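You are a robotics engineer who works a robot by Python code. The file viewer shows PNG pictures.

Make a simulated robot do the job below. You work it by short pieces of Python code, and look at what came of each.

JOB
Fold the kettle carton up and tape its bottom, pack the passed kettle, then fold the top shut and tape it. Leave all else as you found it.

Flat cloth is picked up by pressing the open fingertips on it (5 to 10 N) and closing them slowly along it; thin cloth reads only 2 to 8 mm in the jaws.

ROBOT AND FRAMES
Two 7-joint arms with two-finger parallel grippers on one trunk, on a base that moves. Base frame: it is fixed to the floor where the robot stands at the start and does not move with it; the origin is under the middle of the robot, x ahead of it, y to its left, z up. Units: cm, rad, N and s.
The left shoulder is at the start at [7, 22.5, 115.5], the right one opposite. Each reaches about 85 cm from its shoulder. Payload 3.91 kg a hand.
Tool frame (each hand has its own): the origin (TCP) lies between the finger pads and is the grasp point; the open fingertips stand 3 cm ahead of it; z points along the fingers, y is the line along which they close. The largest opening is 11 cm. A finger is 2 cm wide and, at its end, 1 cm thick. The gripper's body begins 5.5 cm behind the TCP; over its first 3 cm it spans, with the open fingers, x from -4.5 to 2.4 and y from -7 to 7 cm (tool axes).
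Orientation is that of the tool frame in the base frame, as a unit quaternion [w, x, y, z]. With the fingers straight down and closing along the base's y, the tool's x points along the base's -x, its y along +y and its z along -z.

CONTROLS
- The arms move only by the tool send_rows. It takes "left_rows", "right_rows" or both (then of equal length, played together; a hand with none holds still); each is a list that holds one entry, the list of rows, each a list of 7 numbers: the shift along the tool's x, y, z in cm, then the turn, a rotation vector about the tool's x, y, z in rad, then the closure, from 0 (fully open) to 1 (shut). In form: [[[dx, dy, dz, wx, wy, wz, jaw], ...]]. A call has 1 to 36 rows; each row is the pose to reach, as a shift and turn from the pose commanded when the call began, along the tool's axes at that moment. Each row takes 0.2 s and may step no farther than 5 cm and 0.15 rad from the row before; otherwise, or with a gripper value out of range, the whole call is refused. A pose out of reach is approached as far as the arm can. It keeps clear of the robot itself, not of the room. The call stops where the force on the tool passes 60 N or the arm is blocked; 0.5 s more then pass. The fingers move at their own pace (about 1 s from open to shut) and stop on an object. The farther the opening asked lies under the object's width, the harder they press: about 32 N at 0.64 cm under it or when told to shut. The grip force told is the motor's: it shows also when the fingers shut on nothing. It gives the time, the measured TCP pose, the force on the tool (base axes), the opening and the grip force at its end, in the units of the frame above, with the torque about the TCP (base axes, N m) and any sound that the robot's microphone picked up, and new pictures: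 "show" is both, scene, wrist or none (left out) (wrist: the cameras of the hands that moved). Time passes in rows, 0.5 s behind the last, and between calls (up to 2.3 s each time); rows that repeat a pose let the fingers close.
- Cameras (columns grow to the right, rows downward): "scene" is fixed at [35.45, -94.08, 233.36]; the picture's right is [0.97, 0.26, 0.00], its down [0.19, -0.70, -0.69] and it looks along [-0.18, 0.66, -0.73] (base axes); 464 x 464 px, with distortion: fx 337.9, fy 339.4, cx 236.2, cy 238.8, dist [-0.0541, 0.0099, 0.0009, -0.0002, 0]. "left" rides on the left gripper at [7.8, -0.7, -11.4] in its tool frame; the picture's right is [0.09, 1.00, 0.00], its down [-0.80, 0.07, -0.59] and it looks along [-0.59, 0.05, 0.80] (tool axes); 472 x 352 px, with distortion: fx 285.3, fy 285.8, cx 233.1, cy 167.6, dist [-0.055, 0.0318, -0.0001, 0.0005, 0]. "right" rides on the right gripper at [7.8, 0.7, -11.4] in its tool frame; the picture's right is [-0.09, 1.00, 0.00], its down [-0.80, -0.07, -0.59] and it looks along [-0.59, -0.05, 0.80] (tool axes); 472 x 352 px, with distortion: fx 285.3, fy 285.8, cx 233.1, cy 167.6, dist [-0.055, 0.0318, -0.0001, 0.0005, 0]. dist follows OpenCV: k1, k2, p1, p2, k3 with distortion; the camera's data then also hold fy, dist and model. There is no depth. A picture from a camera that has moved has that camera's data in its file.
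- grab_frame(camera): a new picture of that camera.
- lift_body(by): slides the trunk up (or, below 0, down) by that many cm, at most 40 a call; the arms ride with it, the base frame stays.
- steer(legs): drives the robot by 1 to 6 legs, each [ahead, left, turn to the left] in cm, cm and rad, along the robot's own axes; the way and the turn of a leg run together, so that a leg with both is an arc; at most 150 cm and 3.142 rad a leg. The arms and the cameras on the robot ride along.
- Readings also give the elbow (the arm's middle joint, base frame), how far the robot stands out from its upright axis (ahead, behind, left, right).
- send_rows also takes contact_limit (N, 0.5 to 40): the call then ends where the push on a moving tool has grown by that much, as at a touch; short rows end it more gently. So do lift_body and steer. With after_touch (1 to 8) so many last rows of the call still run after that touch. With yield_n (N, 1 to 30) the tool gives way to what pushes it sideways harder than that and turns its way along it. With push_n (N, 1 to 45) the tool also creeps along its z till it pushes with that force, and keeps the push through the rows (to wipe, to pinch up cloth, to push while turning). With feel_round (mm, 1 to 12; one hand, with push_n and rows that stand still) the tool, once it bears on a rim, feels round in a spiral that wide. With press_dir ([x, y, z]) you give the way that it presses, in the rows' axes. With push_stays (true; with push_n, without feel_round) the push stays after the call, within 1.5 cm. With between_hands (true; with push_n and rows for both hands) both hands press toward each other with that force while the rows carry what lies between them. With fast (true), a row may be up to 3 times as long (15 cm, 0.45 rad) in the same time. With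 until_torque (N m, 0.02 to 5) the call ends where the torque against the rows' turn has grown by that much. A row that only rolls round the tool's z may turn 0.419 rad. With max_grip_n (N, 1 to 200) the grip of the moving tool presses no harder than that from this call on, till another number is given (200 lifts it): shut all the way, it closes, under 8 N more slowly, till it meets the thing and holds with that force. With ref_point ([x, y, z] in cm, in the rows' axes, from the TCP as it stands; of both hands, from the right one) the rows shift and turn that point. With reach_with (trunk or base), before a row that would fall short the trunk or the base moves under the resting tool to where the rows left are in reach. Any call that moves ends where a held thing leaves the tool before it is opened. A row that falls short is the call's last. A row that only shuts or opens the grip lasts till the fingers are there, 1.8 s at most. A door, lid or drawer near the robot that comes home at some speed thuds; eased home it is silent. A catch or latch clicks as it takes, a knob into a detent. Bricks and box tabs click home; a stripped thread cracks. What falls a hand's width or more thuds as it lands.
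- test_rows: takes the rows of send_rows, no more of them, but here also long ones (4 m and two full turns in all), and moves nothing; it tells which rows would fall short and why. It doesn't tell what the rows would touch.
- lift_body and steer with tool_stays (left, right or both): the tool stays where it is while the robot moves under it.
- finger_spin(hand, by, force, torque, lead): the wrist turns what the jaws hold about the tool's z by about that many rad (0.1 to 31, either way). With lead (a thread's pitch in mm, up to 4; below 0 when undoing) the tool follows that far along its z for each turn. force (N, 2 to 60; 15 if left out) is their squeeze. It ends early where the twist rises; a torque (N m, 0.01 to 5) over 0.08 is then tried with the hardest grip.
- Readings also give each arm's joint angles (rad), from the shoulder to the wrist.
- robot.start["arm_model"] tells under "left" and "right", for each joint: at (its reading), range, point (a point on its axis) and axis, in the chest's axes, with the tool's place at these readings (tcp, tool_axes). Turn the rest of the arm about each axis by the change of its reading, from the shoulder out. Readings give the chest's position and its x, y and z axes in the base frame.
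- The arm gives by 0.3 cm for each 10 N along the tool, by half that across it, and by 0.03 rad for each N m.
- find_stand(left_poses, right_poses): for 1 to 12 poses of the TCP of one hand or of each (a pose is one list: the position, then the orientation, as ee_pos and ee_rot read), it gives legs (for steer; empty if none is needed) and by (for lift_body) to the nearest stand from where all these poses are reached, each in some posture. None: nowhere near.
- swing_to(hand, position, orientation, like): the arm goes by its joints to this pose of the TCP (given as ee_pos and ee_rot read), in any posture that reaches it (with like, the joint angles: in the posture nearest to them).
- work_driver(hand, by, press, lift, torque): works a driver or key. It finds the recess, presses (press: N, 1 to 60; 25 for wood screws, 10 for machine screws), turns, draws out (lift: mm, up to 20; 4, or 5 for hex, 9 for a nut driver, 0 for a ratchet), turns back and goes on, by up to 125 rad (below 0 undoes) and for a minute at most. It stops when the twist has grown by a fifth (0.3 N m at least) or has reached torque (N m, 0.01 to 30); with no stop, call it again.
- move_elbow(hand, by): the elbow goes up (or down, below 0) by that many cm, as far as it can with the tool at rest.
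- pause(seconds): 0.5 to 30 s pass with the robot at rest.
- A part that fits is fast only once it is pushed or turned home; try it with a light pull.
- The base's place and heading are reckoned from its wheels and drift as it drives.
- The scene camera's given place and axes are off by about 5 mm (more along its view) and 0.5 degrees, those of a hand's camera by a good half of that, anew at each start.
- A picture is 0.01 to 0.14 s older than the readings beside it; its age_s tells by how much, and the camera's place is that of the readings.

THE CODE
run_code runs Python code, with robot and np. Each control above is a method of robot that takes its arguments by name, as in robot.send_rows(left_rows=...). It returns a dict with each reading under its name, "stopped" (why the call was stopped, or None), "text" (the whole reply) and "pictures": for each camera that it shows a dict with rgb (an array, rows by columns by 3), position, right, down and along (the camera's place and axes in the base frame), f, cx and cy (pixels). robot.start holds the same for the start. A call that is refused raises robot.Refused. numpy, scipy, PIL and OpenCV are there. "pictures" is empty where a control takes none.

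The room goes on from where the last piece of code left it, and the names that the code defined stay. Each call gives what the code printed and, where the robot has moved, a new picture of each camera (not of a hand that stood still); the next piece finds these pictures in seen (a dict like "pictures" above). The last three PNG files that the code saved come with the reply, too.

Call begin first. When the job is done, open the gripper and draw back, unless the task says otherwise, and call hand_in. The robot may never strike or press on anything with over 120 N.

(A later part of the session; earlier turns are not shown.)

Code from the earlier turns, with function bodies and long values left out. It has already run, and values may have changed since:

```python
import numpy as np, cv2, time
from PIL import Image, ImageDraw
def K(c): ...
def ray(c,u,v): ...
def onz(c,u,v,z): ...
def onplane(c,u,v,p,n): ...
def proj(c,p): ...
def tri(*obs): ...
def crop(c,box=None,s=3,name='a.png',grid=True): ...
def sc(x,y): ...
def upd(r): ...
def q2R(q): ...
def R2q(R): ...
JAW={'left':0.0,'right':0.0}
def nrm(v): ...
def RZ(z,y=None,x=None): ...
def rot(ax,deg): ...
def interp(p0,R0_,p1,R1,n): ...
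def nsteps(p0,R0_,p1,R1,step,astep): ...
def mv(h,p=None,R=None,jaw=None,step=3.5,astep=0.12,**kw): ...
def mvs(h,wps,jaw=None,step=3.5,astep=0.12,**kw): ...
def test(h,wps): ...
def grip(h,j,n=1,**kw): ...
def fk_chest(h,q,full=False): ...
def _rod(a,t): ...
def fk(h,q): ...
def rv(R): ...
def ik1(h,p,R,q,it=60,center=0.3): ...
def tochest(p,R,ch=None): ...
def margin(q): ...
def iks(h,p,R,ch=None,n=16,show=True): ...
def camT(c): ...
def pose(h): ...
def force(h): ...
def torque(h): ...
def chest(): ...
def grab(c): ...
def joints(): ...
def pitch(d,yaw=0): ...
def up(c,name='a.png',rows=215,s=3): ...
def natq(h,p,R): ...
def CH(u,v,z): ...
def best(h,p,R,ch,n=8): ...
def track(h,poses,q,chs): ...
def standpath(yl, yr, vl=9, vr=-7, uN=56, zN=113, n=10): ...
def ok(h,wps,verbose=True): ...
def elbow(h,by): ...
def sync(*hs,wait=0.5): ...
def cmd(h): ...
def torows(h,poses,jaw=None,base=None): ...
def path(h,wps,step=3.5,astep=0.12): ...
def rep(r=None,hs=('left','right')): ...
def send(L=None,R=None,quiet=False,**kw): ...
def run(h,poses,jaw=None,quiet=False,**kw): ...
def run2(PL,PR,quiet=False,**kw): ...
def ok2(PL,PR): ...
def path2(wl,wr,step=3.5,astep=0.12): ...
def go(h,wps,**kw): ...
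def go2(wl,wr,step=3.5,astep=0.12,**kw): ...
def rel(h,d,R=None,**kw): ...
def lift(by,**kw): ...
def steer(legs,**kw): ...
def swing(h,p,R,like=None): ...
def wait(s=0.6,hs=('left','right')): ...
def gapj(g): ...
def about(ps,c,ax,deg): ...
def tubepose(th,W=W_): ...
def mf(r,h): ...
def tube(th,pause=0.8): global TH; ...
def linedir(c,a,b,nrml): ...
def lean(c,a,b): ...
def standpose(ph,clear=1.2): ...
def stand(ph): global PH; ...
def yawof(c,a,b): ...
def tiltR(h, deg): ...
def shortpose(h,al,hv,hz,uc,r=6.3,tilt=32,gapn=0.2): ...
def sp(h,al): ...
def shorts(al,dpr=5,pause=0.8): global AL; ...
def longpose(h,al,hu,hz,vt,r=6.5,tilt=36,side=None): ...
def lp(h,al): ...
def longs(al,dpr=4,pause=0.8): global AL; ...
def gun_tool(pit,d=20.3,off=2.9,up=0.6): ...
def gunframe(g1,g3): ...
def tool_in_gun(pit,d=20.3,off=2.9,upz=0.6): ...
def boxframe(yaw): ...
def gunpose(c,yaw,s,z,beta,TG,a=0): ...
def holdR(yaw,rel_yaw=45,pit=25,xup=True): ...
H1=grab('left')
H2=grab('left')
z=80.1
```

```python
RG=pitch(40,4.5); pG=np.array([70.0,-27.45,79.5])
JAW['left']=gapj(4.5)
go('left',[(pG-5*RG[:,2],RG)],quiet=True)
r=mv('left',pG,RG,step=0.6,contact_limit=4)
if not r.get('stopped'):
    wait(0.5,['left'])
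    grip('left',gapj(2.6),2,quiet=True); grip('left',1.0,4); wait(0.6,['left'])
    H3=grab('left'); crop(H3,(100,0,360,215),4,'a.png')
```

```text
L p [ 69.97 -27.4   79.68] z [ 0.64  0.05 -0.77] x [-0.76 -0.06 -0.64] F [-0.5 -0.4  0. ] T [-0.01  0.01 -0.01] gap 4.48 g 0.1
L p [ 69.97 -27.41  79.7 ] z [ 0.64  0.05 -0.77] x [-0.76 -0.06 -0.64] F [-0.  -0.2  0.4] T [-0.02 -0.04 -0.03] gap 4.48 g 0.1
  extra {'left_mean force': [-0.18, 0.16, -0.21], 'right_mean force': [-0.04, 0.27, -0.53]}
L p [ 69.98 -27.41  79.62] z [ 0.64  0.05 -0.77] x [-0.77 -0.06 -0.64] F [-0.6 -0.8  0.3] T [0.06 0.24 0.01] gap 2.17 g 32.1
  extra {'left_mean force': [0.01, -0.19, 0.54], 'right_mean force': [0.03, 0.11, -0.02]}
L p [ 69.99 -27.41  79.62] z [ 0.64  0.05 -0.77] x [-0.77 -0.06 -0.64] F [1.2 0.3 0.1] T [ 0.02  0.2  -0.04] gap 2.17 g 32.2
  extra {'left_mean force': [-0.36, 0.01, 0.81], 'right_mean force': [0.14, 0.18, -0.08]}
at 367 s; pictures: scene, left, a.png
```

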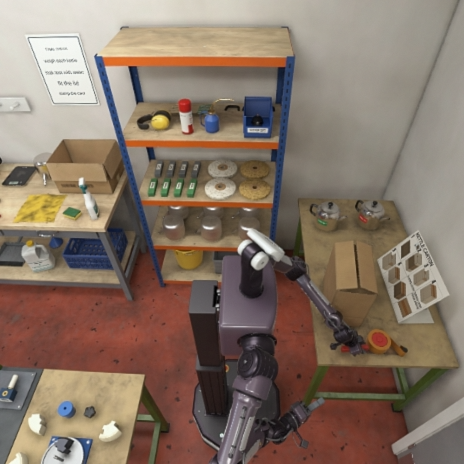

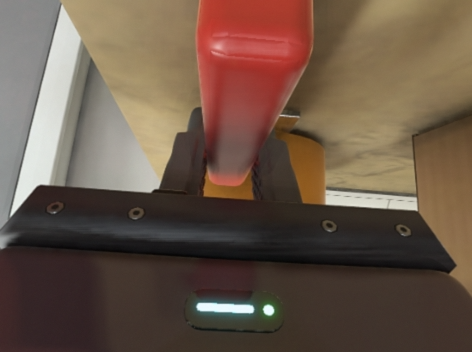

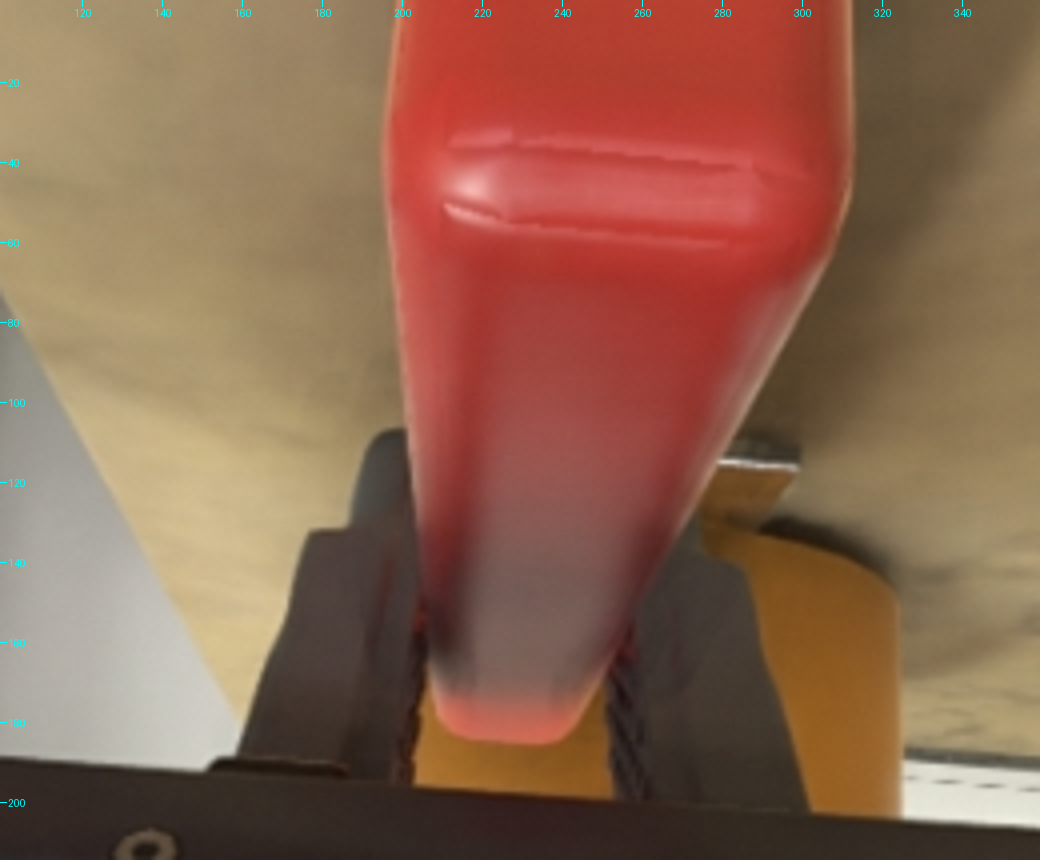

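```python
pt,Rt=pose('left')
G0=gunframe([-np.cos(np.radians(4.5)),-np.sin(np.radians(4.5)),0],[0,0,1]); O0=np.array([90.0,-29.0,78.8])
TG=(G0.T@(pt-O0),G0.T@Rt); print(TG)
rel('left',[0,0,8],step=1.0); wait(1.5,['left'])
H4=grab('left')
a=np.hstack([H3['rgb'][:215,150:350],H4['rgb'][:215,150:350]]); Image.fromarray(a).resize((1200,645),Image.BICUBIC).save('a.png')
```

```text
(array([19.83, -3.15,  0.82]), array([[ 0.77, -0.  , -0.64],
       [-0.  , -1.  ,  0.  ],
       [-0.64, -0.  , -0.77]]))
L p [ 69.99 -27.34  87.47] z [ 0.64  0.05 -0.77] x [-0.77 -0.06 -0.64] F [ 0.2 -0.5 -5.1] T [-0.13  0.29  0.01] gap 2.17 g 31.9
L p [ 70.01 -27.35  87.47] z [ 0.64  0.05 -0.77] x [-0.77 -0.06 -0.64] F [ 0.2 -0.4 -3.8] T [-0.1   0.36  0.  ] gap 2.17 g 32.1
  extra {'left_mean force': [0.01, 0.03, -3.88], 'right_mean force': [0.37, 0.03, -0.21]}
at 371 s; pictures: scene, left, a.png
```

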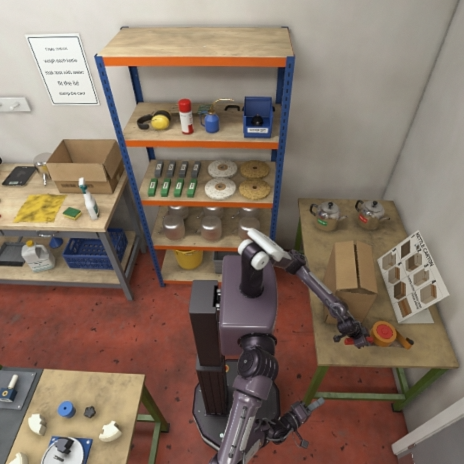

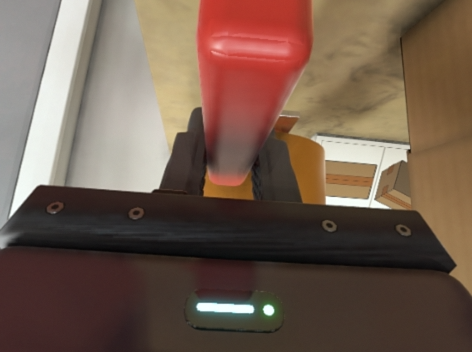

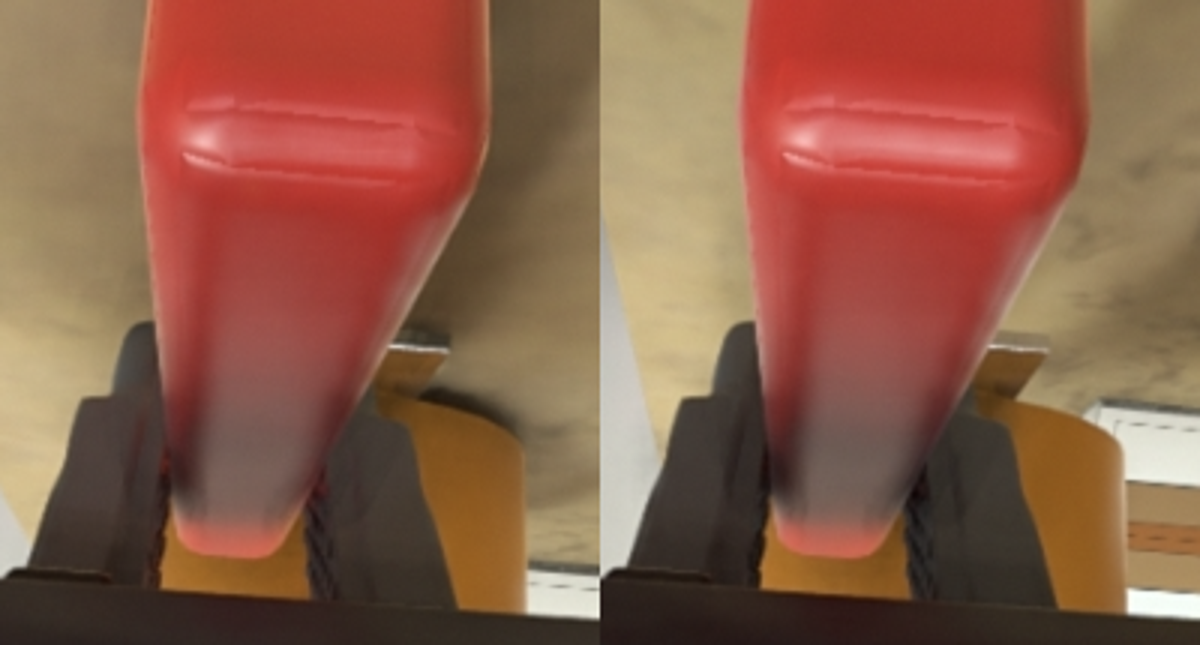

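```python
go('left',[([63,-30,110],pitch(45,0))],step=2.5,quiet=True)
lift(11); joints()
p,R=cmd('left')
Rup=gunpose([0,0,0],0,0,0,0,TG)[1]
w=[(p+[0,0,2],R@rot([0,0,1],sg*60)) for sg in (1,)]
for sg in (1,-1): print(sg,(R@rot([0,0,1],sg*90))[:,0])
sg=1 if (R@rot([0,0,1],90))[1,0]>0 else -1
w=[(p+[0,1,2],R@rot([0,0,1],sg*60)),(p+[0,2,5],R@rot([0,0,1],sg*120)),([63,-26,131],Rup)]
go('left',w,astep=0.12,quiet=True); wait(0.6,['left']); joints()
```

```text
L p [ 63.04 -29.84 121.16] z [ 0.71 -0.   -0.71] x [-0.71  0.   -0.71] F [ 0.2 -0.  -4.5] T [-0.06  0.35 -0.01] gap 2.17 g 32.0
R p [ 42.4  -58.66 106.84] z [ 0.85  0.53 -0.  ] x [ 0.53 -0.85 -0.01] F [0.2 0.2 0.3] T [ 0.01 -0.02  0.  ] gap 0.0 g 25.4
left [ 0.36  0.11 -0.39  2.04 -1.03 -1.63  1.41] elbow [ 30. -11. 116.]
right [-0.81  1.1  -0.53  2.02  0.72  0.54 -0.93] elbow [  9. -86. 132.]
base [ 10.61 -36.62] hd 0.46 chest [ 10.69 -36.99 142.88] [-92.5, 1.5]
1 [0. 1. 0.]
-1 [-0. -1. -0.]
TEST: left hand would fall short: row 12 (row 12: the arm would meet the robot's body; short by 0.9 cm and 4.102 rad; another posture of the arm reaches the last pose; with reach_with the robot looks for a place from which the rows are in reach)
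Traceback (most recent call last):
  File "code70", line 10, in <module>
    go('left',w,astep=0.12,quiet=True); wait(0.6,['left']); joints()
    ~~^^^^^^^^^^^^^^^^^^^^^^^^^^^^^^^^
  File "code27", line 73, in go
    if not ok(h,wps): raise RuntimeError('not in reach')
                      ^^^^^^^^^^^^^^^^^^^^^^^^^^^^^^^^^^
RuntimeError: not in reach
at 376 s; pictures: scene, right, left
```

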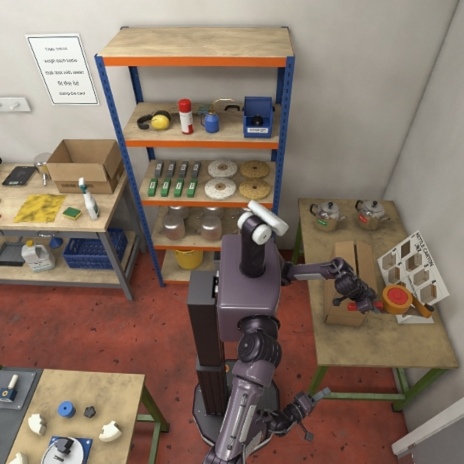

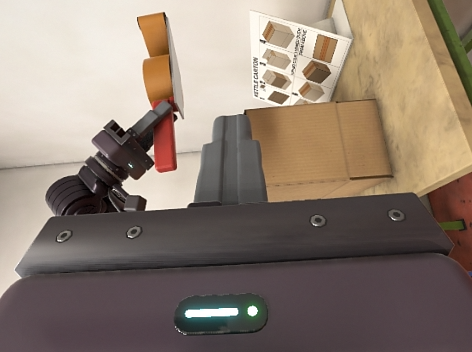

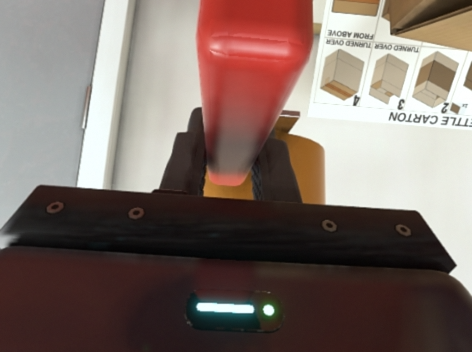

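```python
go('left',w[:1]+[(p+[0,1.5,3.5],R@rot([0,0,1],sg*95))],quiet=True); joints()
go('left',[([63,-26,131],Rup)],quiet=True); wait(0.6,['left']); joints()
```

```text
left [ 0.33  0.07 -0.34  2.12 -0.72 -1.69 -0.62] elbow [ 29. -13. 115.]
right [-0.8   1.1  -0.53  2.02  0.72  0.54 -0.93] elbow [  9. -86. 132.]
base [ 10.61 -36.62] hd 0.46 chest [ 10.76 -37.09 143.02] [-92.5, 1.5]
L p [ 63.1  -26.03 131.05] z [ 0.77  0.   -0.64] x [0.64 0.   0.77] F [ 0.2  0.5 -4.6] T [0.1  0.04 0.01] gap 2.17 g 32.0
  extra {'left_mean force': [-0.01, 0.41, -3.95], 'right_mean force': [0.27, 0.13, -0.06]}
left [ 0.38 -0.15 -0.13  2.18 -0.98 -1.8  -2.13] elbow [ 30. -19. 116.]
right [-0.8   1.1  -0.53  2.02  0.72  0.54 -0.93] elbow [  9. -86. 132.]
base [ 10.61 -36.62] hd 0.46 chest [ 10.75 -37.09 143.05] [-92.5, 1.5]
at 385 s; pictures: scene, left
```

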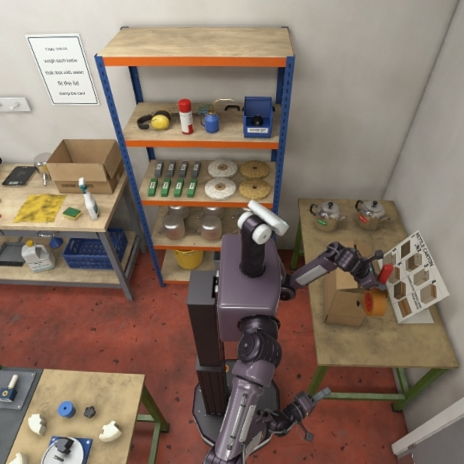

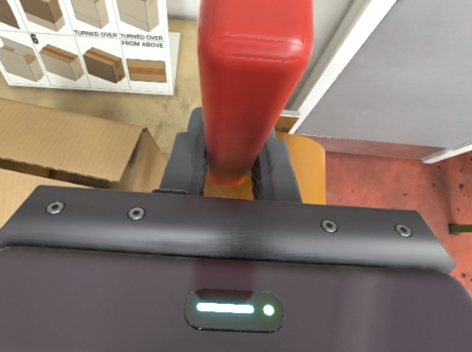

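```python
go('left',[([66,-18,135],Rup)],quiet=True)
elbow('left',28); sync('left'); rep(None,['left']); joints()
iks('left',*cmd('left'),n=20);
```

```text
left [ 0.48 -0.19  0.09  2.16 -0.66 -1.79 -2.65] elbow [ 33. -19. 118.]
L p [ 65.94 -18.15 134.88] z [ 0.77  0.   -0.64] x [0.64 0.   0.77] F [-0.7  0.6 -4.2] T [0.07 0.07 0.02] gap 2.17 g 32.0
left [ 0.48 -0.19  0.09  2.16 -0.66 -1.79 -2.65] elbow [ 33. -19. 118.]
right [-0.8   1.1  -0.53  2.02  0.72  0.54 -0.93] elbow [  9. -86. 132.]
base [ 10.6  -36.62] hd 0.46 chest [ 10.86 -36.98 143.06] [-92.5, 1.5]
  m 0.26 [ 2.11  0.92 -1.82  2.1  -1.21 -0.43 -0.45] elbow [ 34.   8. 153.]
  m 0.24 [ 0.46 -0.13  0.04  2.16 -0.52 -1.77 -2.73] elbow [ 32. -18. 117.]
  m 0.21 [-0.67  2.36  0.88  2.13 -0.96 -0.31 -0.34] elbow [ 32.   6. 160.]
  m 0.19 [ 0.63  0.38 -0.51  2.13  0.94 -1.82  2.81] elbow [ 35.  -4. 121.]
at 387 s; pictures: scene, left
```

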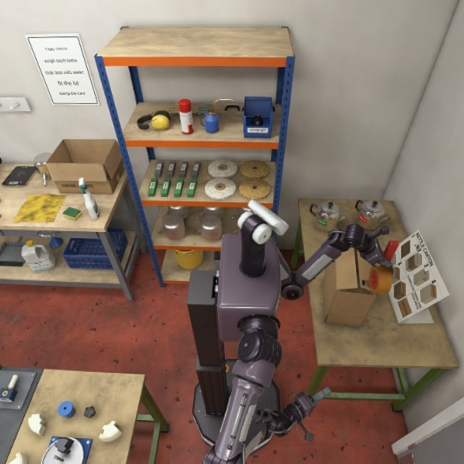

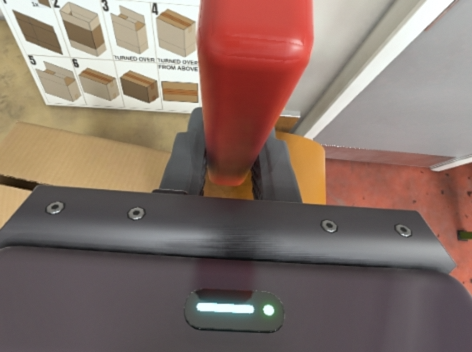

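```python
go('left',[([72,-20,130],rot([0,1,0],-32)@Rup)],quiet=True); joints()
elbow('left',32); sync('left'); rep(None,['left'])
```

```text
left [ 0.67  0.84 -0.99  2.05  0.48 -0.94 -2.37] elbow [ 31.   7. 127.]
right [-0.8   1.1  -0.53  2.02  0.72  0.54 -0.93] elbow [  8. -86. 132.]
base [ 10.61 -36.62] hd 0.46 chest [ 10.86 -36.89 143.03] [-92.5, 1.5]
left [ 2.15  0.7  -2.53  2.07  0.06 -1.11 -0.95] elbow [ 38.   5. 155.]
L p [ 71.99 -20.01 129.94] z [ 0.99  0.   -0.14] x [ 0.14 -0.01  0.99] F [ 0.1 -0.6 -4.3] T [ 0.08  0.23 -0.03] gap 2.17 g 32.0
at 392 s; pictures: scene, left
```

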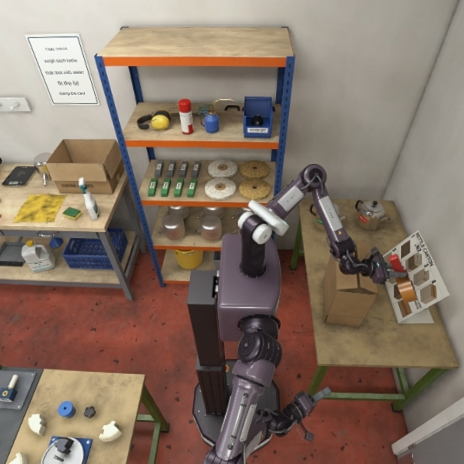

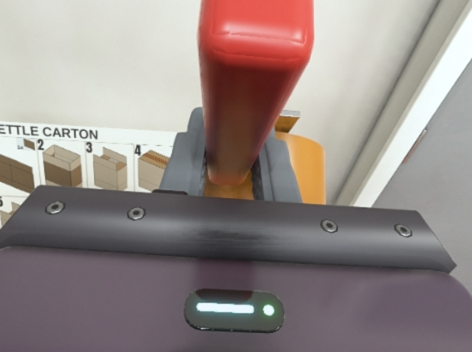

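```python
go('left',[([66,-28,134.5],rot([0,0,1],-7)@Rup)],quiet=True); joints()
steer([[0,28,0]]); joints()
```

```text
left [ 2.06  0.66 -1.75  2.04 -1.22 -0.44 -0.35] elbow [ 39.   3. 154.]
right [-0.8   1.1  -0.53  2.02  0.73  0.54 -0.93] elbow [  9. -85. 132.]
base [ 10.6  -36.62] hd 0.46 chest [ 10.75 -37.04 142.9 ] [-92.5, 1.5]
L p [ 65.67   0.17 134.61] z [ 0.76 -0.09 -0.64] x [ 0.64 -0.08  0.76] F [-0.5 -0.2 -3.6] T [0.12 0.02 0.02] gap 2.17 g 32.2
R p [ 42.04 -30.5  107.  ] z [ 0.85  0.53 -0.  ] x [ 0.53 -0.85 -0.01] F [0.3 0.2 0.2] T [ 0.02 -0.01  0.  ] gap 0.0 g 24.5
left [ 2.06  0.65 -1.75  2.03 -1.22 -0.43 -0.35] elbow [ 39.  31. 154.]
right [-0.8   1.1  -0.53  2.02  0.73  0.54 -0.93] elbow [  8. -58. 132.]
base [10.27 -8.85] hd 0.97 chest [ 10.48  -9.11 142.89] [-92.4, 1.6]
at 397 s; pictures: scene, right, left
```

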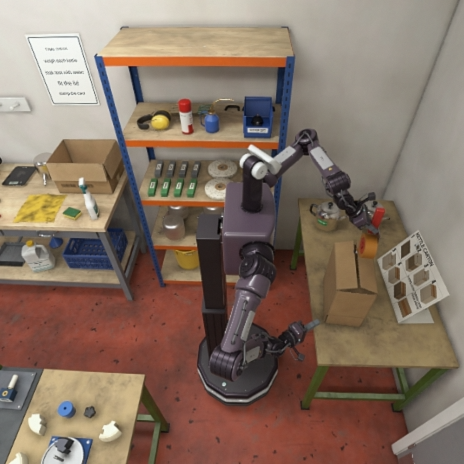

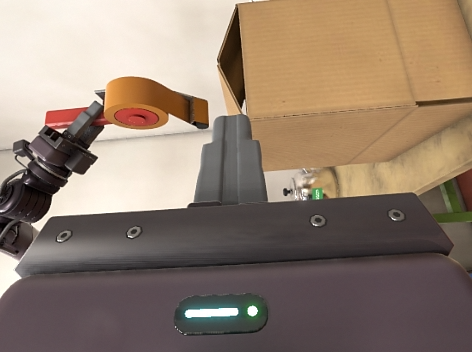

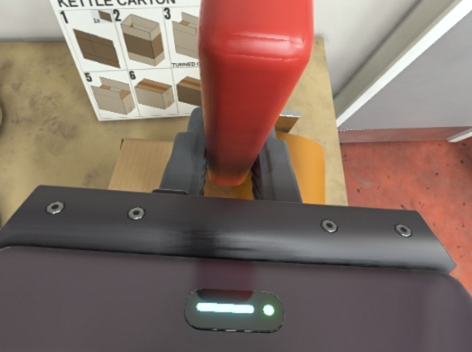

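```python
def gun_now(meas=True):
    p,R=pose('left') if meas else cmd('left'); G=R@TG[1].T; return p-G@TG[0],G
def gun_lines(o,G):
    L=[]; t=np.linspace(0,2*np.pi,25)
    for zz in(-2.4,2.45):
        L.append([o+G@[1.1*np.cos(a),1.1*np.sin(a),zz] for a in t])
    L.append([o+G@[10.4+5.35*np.cos(a),-5.7+5.35*np.sin(a),2.4] for a in t])
    L.append([o+G@[1.45,-2.26,zz] for zz in(-2.4,2.4)])
    L.append([o+G@[x,y,1.5] for x,y in[(16.3,-2.1),(29,-2.1),(29,-4.2),(16.3,-4.2),(16.3,-2.1)]])
    return L
def box_lines(c,yaw,Lh=14.55,Wh=9.3,H=21.8,low=30.4):
    B=boxframe(yaw); f=lambda a,s,z: np.array(c)+B@[a,s,z]; L=[]
    for z in(0,-H,-low): L.append([f(a,s,z) for a,s in[(-Wh,-Lh),(Wh,-Lh),(Wh,Lh),(-Wh,Lh),(-Wh,-Lh)]])
    for a in(-Wh,Wh):
        for s in(-Lh,Lh): L.append([f(a,s,0),f(a,s,-low)])
    L.append([f(0,-Lh,-6),f(0,-Lh,0),f(0,Lh,0),f(0,Lh,-6)])
    return L
def overlay(c,lines,box=(0,0,472,215),s=3,name='a.png',col=(0,255,0)):
    crop(c,box,s,name); im=Image.open(name); d=ImageDraw.Draw(im)
    for l in lines:
        l=np.array(l); pts=np.concatenate([np.linspace(l[i],l[i+1],8) for i in range(len(l)-1)])
        q=pts-c['position']; okk=(q@c['along']>2)&(np.abs(q@c['right'])<1.2*(q@c['along']))&(np.abs(q@c['down'])<1.2*(q@c['along']))
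        uv=proj(c,pts)
        for i in range(len(uv)-1):
            if okk[i] and okk[i+1]: d.line([((uv[j,0]-box[0]+.5)*s,(uv[j,1]-box[1]+.5)*s) for j in(i,i+1)],fill=col)
    im.save(name)
V1=camT(seen['right'])
JAW['right']=gapj(8)
go('right',[([47,-20,114],holdR(0,35,10))],quiet=True); wait(0.5,['right']); joints()
V2=grab('right')
bc=[65.8,1,106.25]; by=-7
overlay(V1,box_lines(bc,by)+gun_lines(*gun_now()),name='a.png'); overlay(V2,box_lines(bc,by)+gun_lines(*gun_now()),name='b.png')
```

```text
R p [ 47.15 -20.07 113.84] z [ 0.81  0.56 -0.17] x [0.14 0.1  0.98] F [0.6 0.5 0.5] T [-0.01  0.    0.01] gap 7.96 g 0.0
  extra {'left_mean force': [-0.02, 0.23, -3.98], 'right_mean force': [-0.04, 0.03, 0.2]}
left [ 2.06  0.65 -1.75  2.03 -1.23 -0.43 -0.35] elbow [ 39.  31. 154.]
right [-0.45  1.13 -0.7   2.35  0.5  -0.04 -2.65] elbow [ 13. -58. 130.]
base [10.27 -8.85] hd 0.97 chest [ 10.54  -9.1  142.89] [-92.4, 1.6]
at 400 s; pictures: scene, right, a.png, b.png
```

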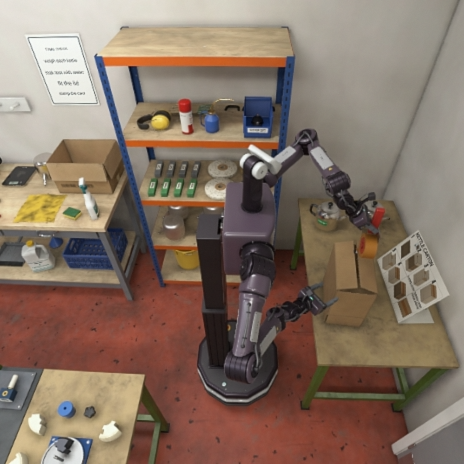

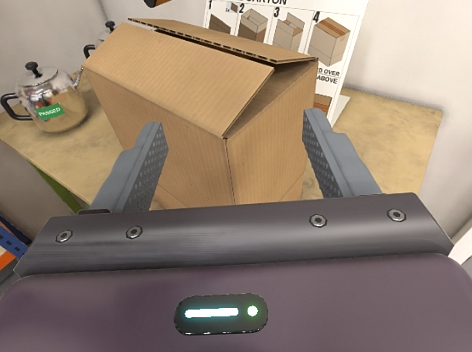

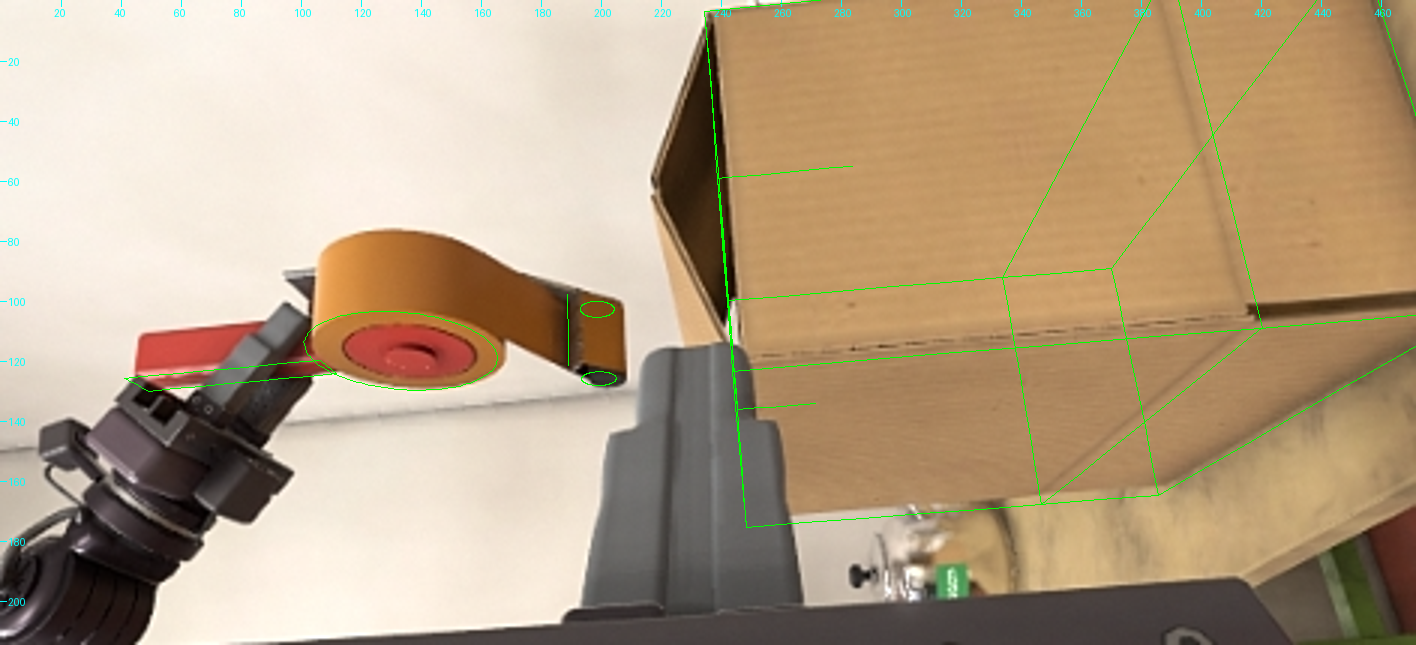

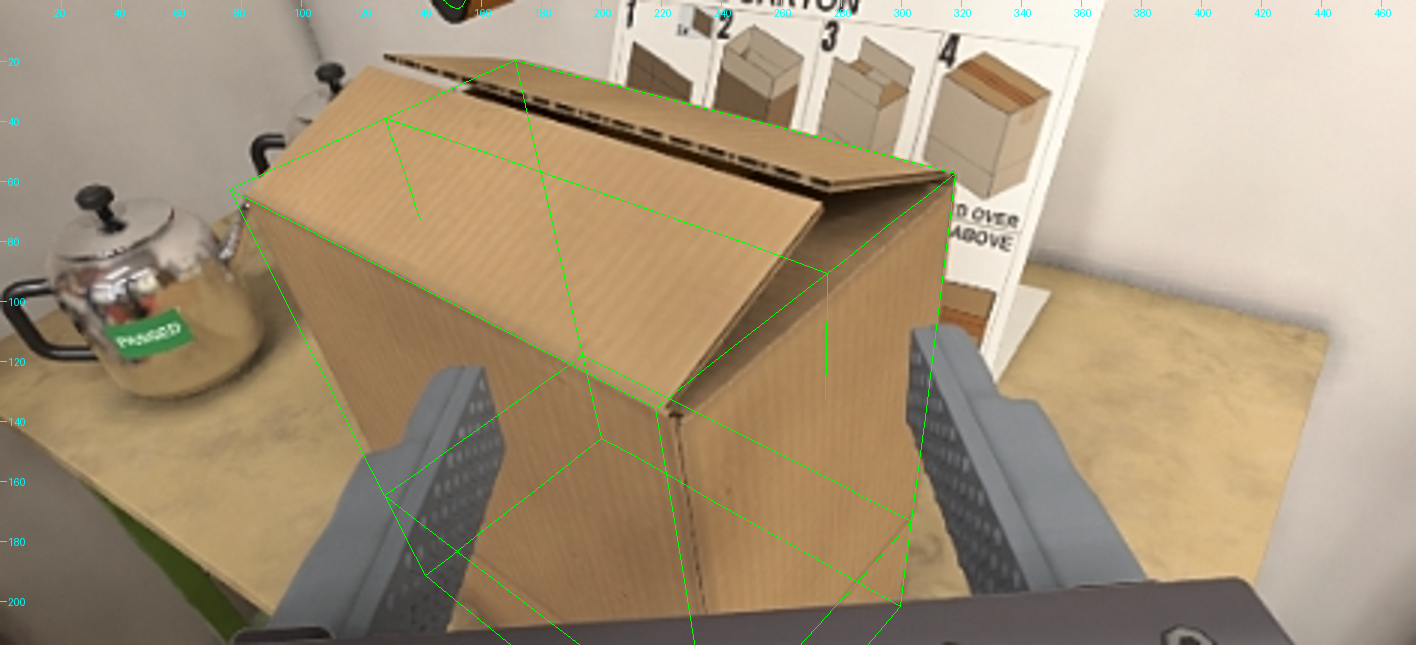

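```python
print('NR',tri((V2,224.5,137.5),(V1,244,118.5)),'FR',tri((V2,317.5,58.5),(V1,236,3.5)),'flap tip near',tri((V2,273.5,67),(V1,217,65)),'far',tri((V2,276,60),(V1,217,60)))
print('NL',onz(V2,81,67,105.9),'NR',onz(V2,224.5,137.5,105.9),'FR',onz(V2,317.5,58.5,105.9))
print('tips left',onz(V2,121.5,21.5,109.3),onz(V2,127.5,17.5,109.4),'right',onz(V2,273.5,67,109.3),onz(V2,276,60,109.4))
# bring the gun to the start side, clear of the carton, and look at the nose
go('left',[gunpose([66,1,106.25],-7,-22,8,0,TG),gunpose([66,1,106.25],-7,-21,-1,0,TG)],step=2.5,quiet=True); wait(0.6,['left']); joints()
V3=grab('right'); overlay(V3,gun_lines(*gun_now()),(272,0,472,160),6,'a.png')
```

```text
NR (array([ 55.01, -12.96, 106.15]), [0.06, 0.06]) FR (array([ 73.34, -14.49, 106.03]), [0.01, 0.01]) flap tip near (array([ 63.48, -13.42, 109.24]), [0.06, 0.06]) far (array([ 64.79, -12.97, 109.29]), [0.1, 0.1])
NL [ 58.17  15.34 105.9 ] NR [ 55.17 -12.75 105.9 ] FR [ 73.62 -14.4  105.9 ]
tips left [ 66.95  14.65 109.3 ] [ 68.35  14.8  109.4 ] right [ 63.47 -13.48 109.3 ] [ 64.74 -13.08 109.4 ]
L p [ 62.07 -22.95 125.04] z [ 0.76 -0.09 -0.64] x [ 0.64 -0.08  0.76] F [-0.  -0.6 -5.4] T [0.1  0.02 0.01] gap 2.17 g 32.0
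  extra {'left_mean force': [0.22, -0.08, -4.12], 'right_mean force': [0.03, 0.41, 0.21]}
left [ 2.04 -0.23 -1.94  1.58 -1.2  -0.42  0.13] elbow [ 43.   5. 155.]
right [-0.45  1.13 -0.71  2.35  0.5  -0.04 -2.66] elbow [ 13. -58. 130.]
base [10.27 -8.85] hd 0.97 chest [ 10.49  -9.33 142.89] [-92.4, 1.6]
at 404 s; pictures: scene, left, a.png
```

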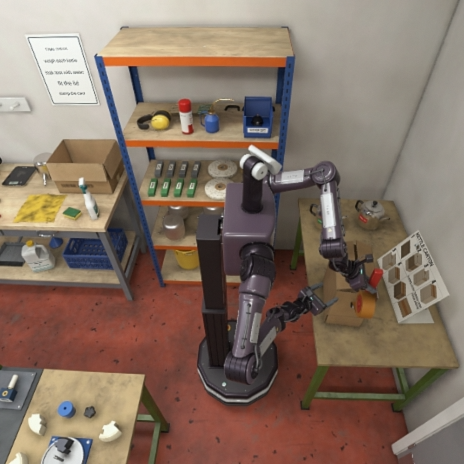

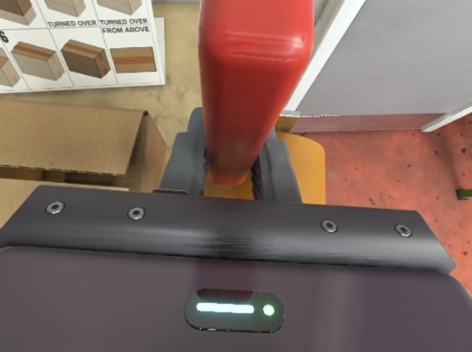

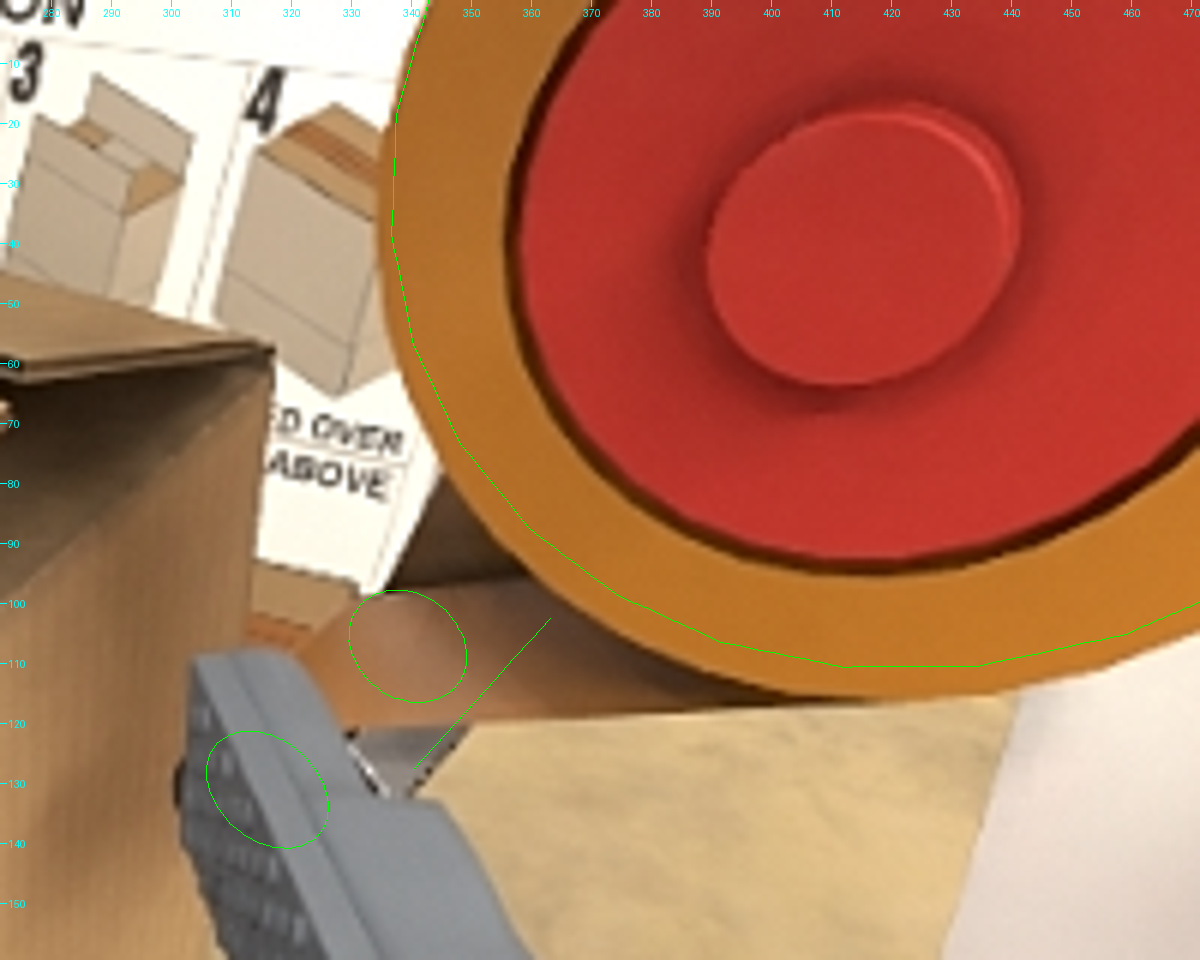

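```python
bc=np.array([65.85,0.75,106.25]); by=-6.5
JAW['right']=0.0
go('right',[([50,-21,108],holdR(0,12,8))],quiet=True); wait(0.5,['right']); joints()
V4=grab('right'); overlay(V4,gun_lines(*gun_now()),(180,20,360,190),6,'a.png')
go('right',[([49,-26,105],holdR(0,32,5))],quiet=True); wait(0.5,['right'])
V5=grab('right'); overlay(V5,gun_lines(*gun_now()),(180,0,360,170),6,'b.png')
```

```text
R p [ 49.9  -20.97 107.91] z [ 0.97  0.2  -0.14] x [0.14 0.03 0.99] F [0.4 0.  0.3] T [-0.02 -0.03  0.01] gap 10.95 g 0.1
  extra {'left_mean force': [-0.28, 0.1, -4.07], 'right_mean force': [0.24, -0.1, 0.16]}
left [ 2.04 -0.23 -1.94  1.58 -1.2  -0.42  0.13] elbow [ 43.   5. 155.]
right [-0.43  0.66 -0.81  2.1   0.77 -0.03 -2.92] elbow [  8. -49. 120.]
base [10.27 -8.85] hd 0.97 chest [ 10.47  -9.23 142.92] [-92.4, 1.6]
R p [ 49.16 -25.89 104.9 ] z [ 0.85  0.53 -0.09] x [0.08 0.05 1.  ] F [-0.2 -0.2  0.5] T [ 0.01 -0.    0.  ] gap 10.95 g 0.1
  extra {'left_mean force': [0.15, -0.23, -3.94], 'right_mean force': [0.05, 0.15, 0.38]}
at 408 s; pictures: scene, right, a.png, b.png
```

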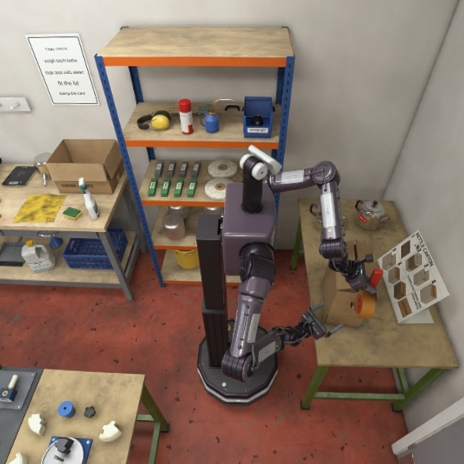

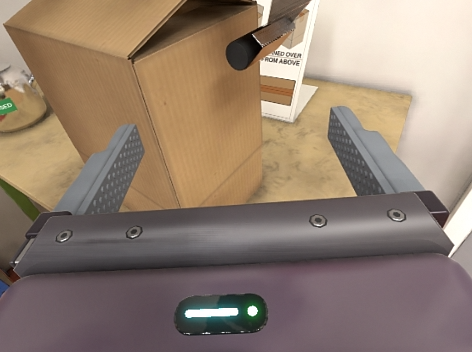

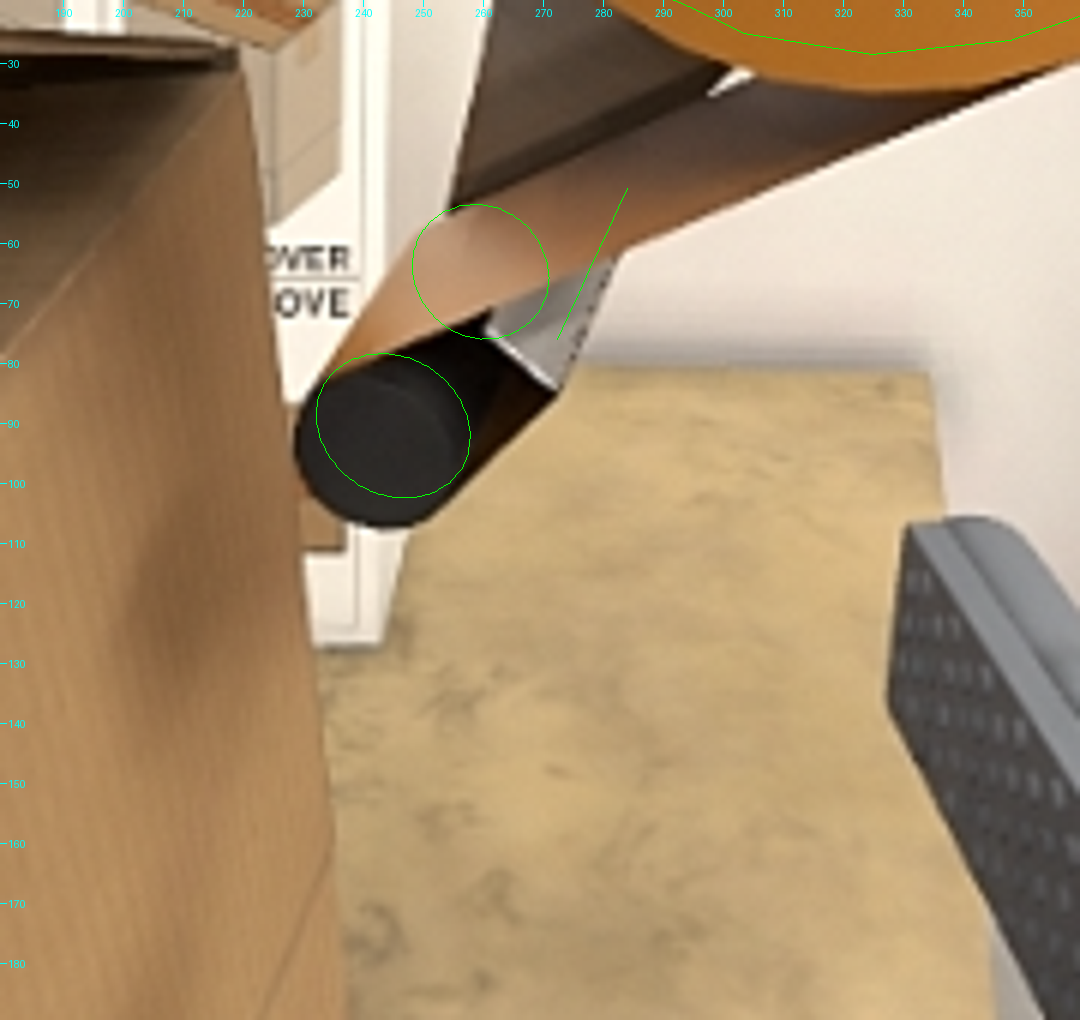

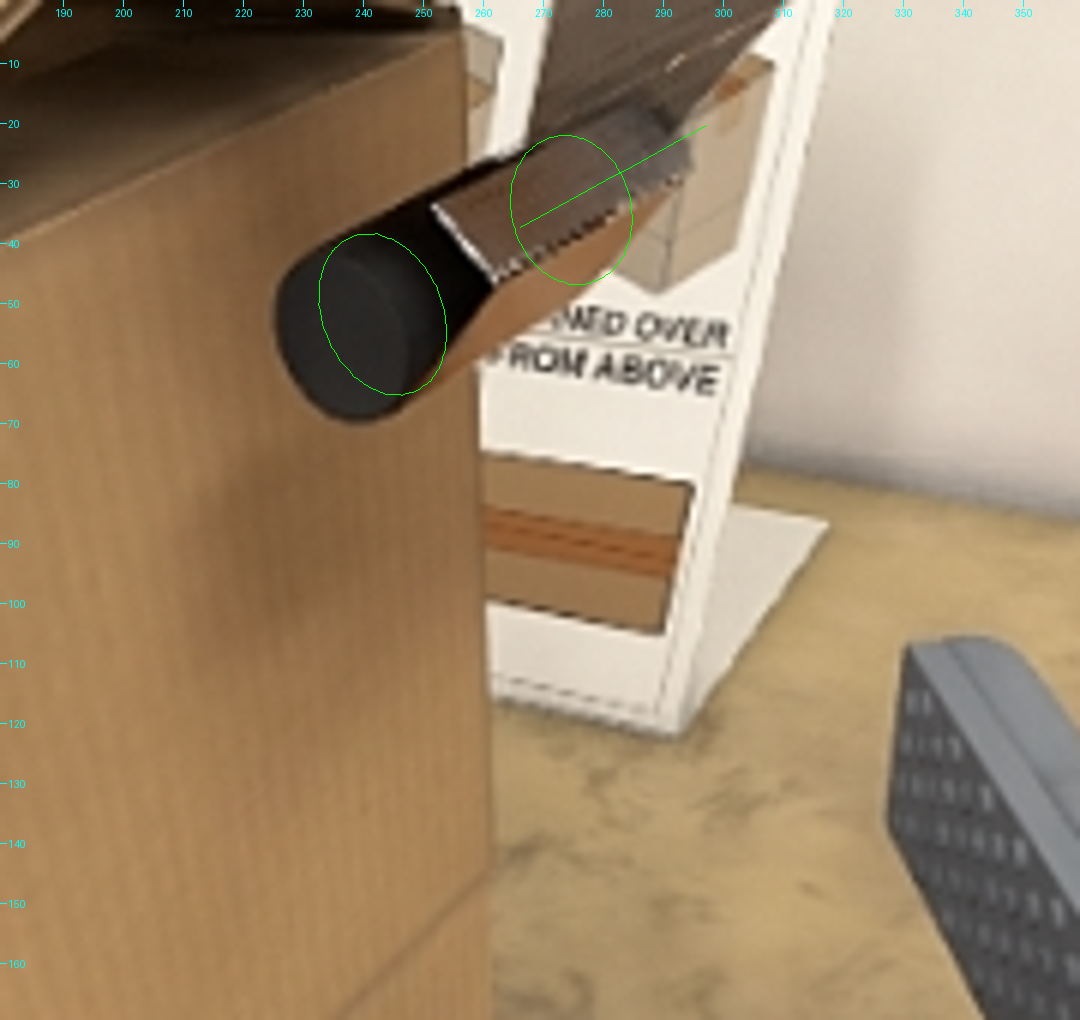

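```python
o,G=gun_now()
pr_,e=tri((V4,241.5,94.3),(V5,236.3,55.5)); pb,e2=tri((V4,272.7,84.7),(V5,262,46)); pb2,_=tri((V4,260.7,74.5),(V5,251.5,33.5))
print(G.T@(pr_-o),e,G.T@(pb-o),e2,G.T@(pb2-o))
d=G.T@(pr_-o)-np.array([0,0,2.55]); print('shift',d)
print('blade rel roller',G.T@(pb-pr_))
```

```text
[-0.22  0.44  2.81] [0.0, 0.0] [ 0.92 -2.17  2.85] [0.01, 0.01] [ 1.72 -1.24  2.87]
shift [-0.22  0.44  0.26]
blade rel roller [ 1.14 -2.61  0.04]
at 408 s; pictures: none, as the robot has not moved
```

```python
TG=(TG[0]-d,TG[1])
pL_=np.array([65.67,0.17,134.61]); RL_=rot([0,0,1],-6.5)@Rup
for nm,(x,y) in dict(tip=(290,305),blk1=(293,470),blk2=(245,522),blk3=(200,480),blk4=(240,440),cam1=(42,425),cam2=(70,422),cam3=(45,460),cam4=(85,460),cable=(45,480)).items():
    out=[]
    for yy in(0,2,-2):
        p=onplane(V1,x/3-.5,y/3-.5,pL_+yy*RL_[:,1],RL_[:,1]); out.append((RL_.T@(p-pL_)).round(1))
    print(nm,*out)
crop(V1,(0,80,130,215),8,'a.png')
```

```text
tip [ 2.  -0.   3.3] [0.3 2.  3.2] [ 3.7 -2.   3.5]
blk1 [-5.9  0.  -4.5] [-7.2  2.  -4.3] [-4.5 -2.  -4.7]
blk2 [-5.6  0.  -8.6] [-7.   2.  -8.2] [-4.3 -2.  -9. ]
blk3 [-1.4  0.  -8.4] [-3.   2.  -8.1] [ 0.1 -2.  -8.8]
blk4 [-1.7 -0.  -5.1] [-3.2  2.  -4.9] [-0.2 -2.  -5.3]
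cam1 [  9.9  -0.  -12. ] [  7.9   2.  -11.5] [ 11.9  -2.  -12.5]
cam2 [  8.5  -0.  -10.8] [  6.5   2.  -10.3] [ 10.4  -2.  -11.2]
cam3 [  8.   -0.  -13.4] [  6.    2.  -12.9] [  9.9  -2.  -14. ]
cam4 [  5.7  -0.  -11.9] [  3.9   2.  -11.4] [  7.6  -2.  -12.4]
cable [  7.    0.  -14.3] [  5.1   2.  -13.7] [  8.8  -2.  -14.9]
at 408 s; pictures: a.png
```

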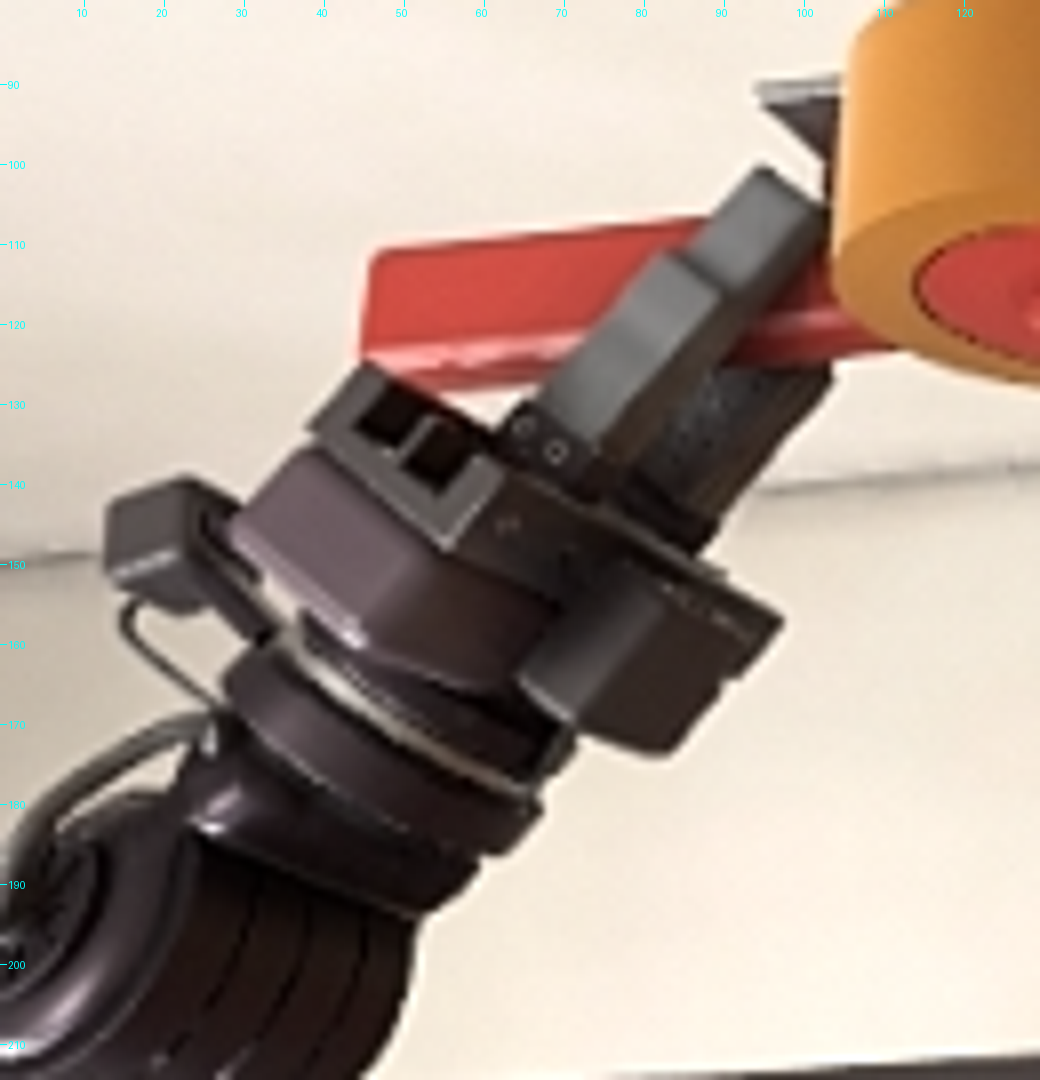

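```python
def bpt(a,s,z): return bc+boxframe(by)@[a,s,z]
def tobox(p): return boxframe(by).T@(np.array(p)-bc)
def holdpose(a,s,z,rel_yaw=30,pit=33):
    R=holdR(by,rel_yaw,pit); return (bpt(a,s,z)-3*R[:,2]+R[:,0],R)
JAW['right']=gapj(9)
go('right',[([47,-18,114],holdR(0,28,15)),holdpose(-6,4,6),holdpose(0,7,5)],quiet=True); joints()
r=run('right',path('right',[holdpose(0,7,-0.8)],step=0.35),contact_limit=20)
wait(0.8)
V6=grab('right'); overlay(V6,box_lines(bc,by),name='a.png')
print(tobox(pose('right')[0]+3*pose('right')[1][:,2]-pose('right')[1][:,0]))
```

```text
left [ 2.04 -0.23 -1.93  1.58 -1.21 -0.42  0.13] elbow [ 43.   5. 155.]
right [ 0.62  0.07 -1.19  1.58  0.3  -1.05 -2.53] elbow [ 35. -32. 119.]
base [10.27 -8.85] hd 0.97 chest [ 10.68  -9.12 142.84] [-92.4, 1.6]
R p [ 64.89   7.07 108.81] z [ 0.78  0.34 -0.53] x [0.48 0.21 0.85] F [-0.1 -0.1 18.6] T [-0.13 -0.46  0.01] gap 8.97 g 0.0
L p [ 61.93 -23.1  125.11] z [ 0.76 -0.09 -0.64] x [ 0.64 -0.08  0.77] F [-0.4  0.3 -3.9] T [ 0.1   0.02 -0.02] gap 2.17 g 32.1
R p [ 64.89   7.07 108.8 ] z [ 0.78  0.34 -0.52] x [0.48 0.21 0.85] F [-0.4  0.8 17.5] T [-0.11 -0.4  -0.02] gap 8.97 g 0.1
  extra {'left_mean force': [-0.11, -0.1, -4.01], 'right_mean force': [-0.2, -0.44, 17.8]}
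[0.09 7.19 0.13]
at 417 s; pictures: scene, right, a.png
```

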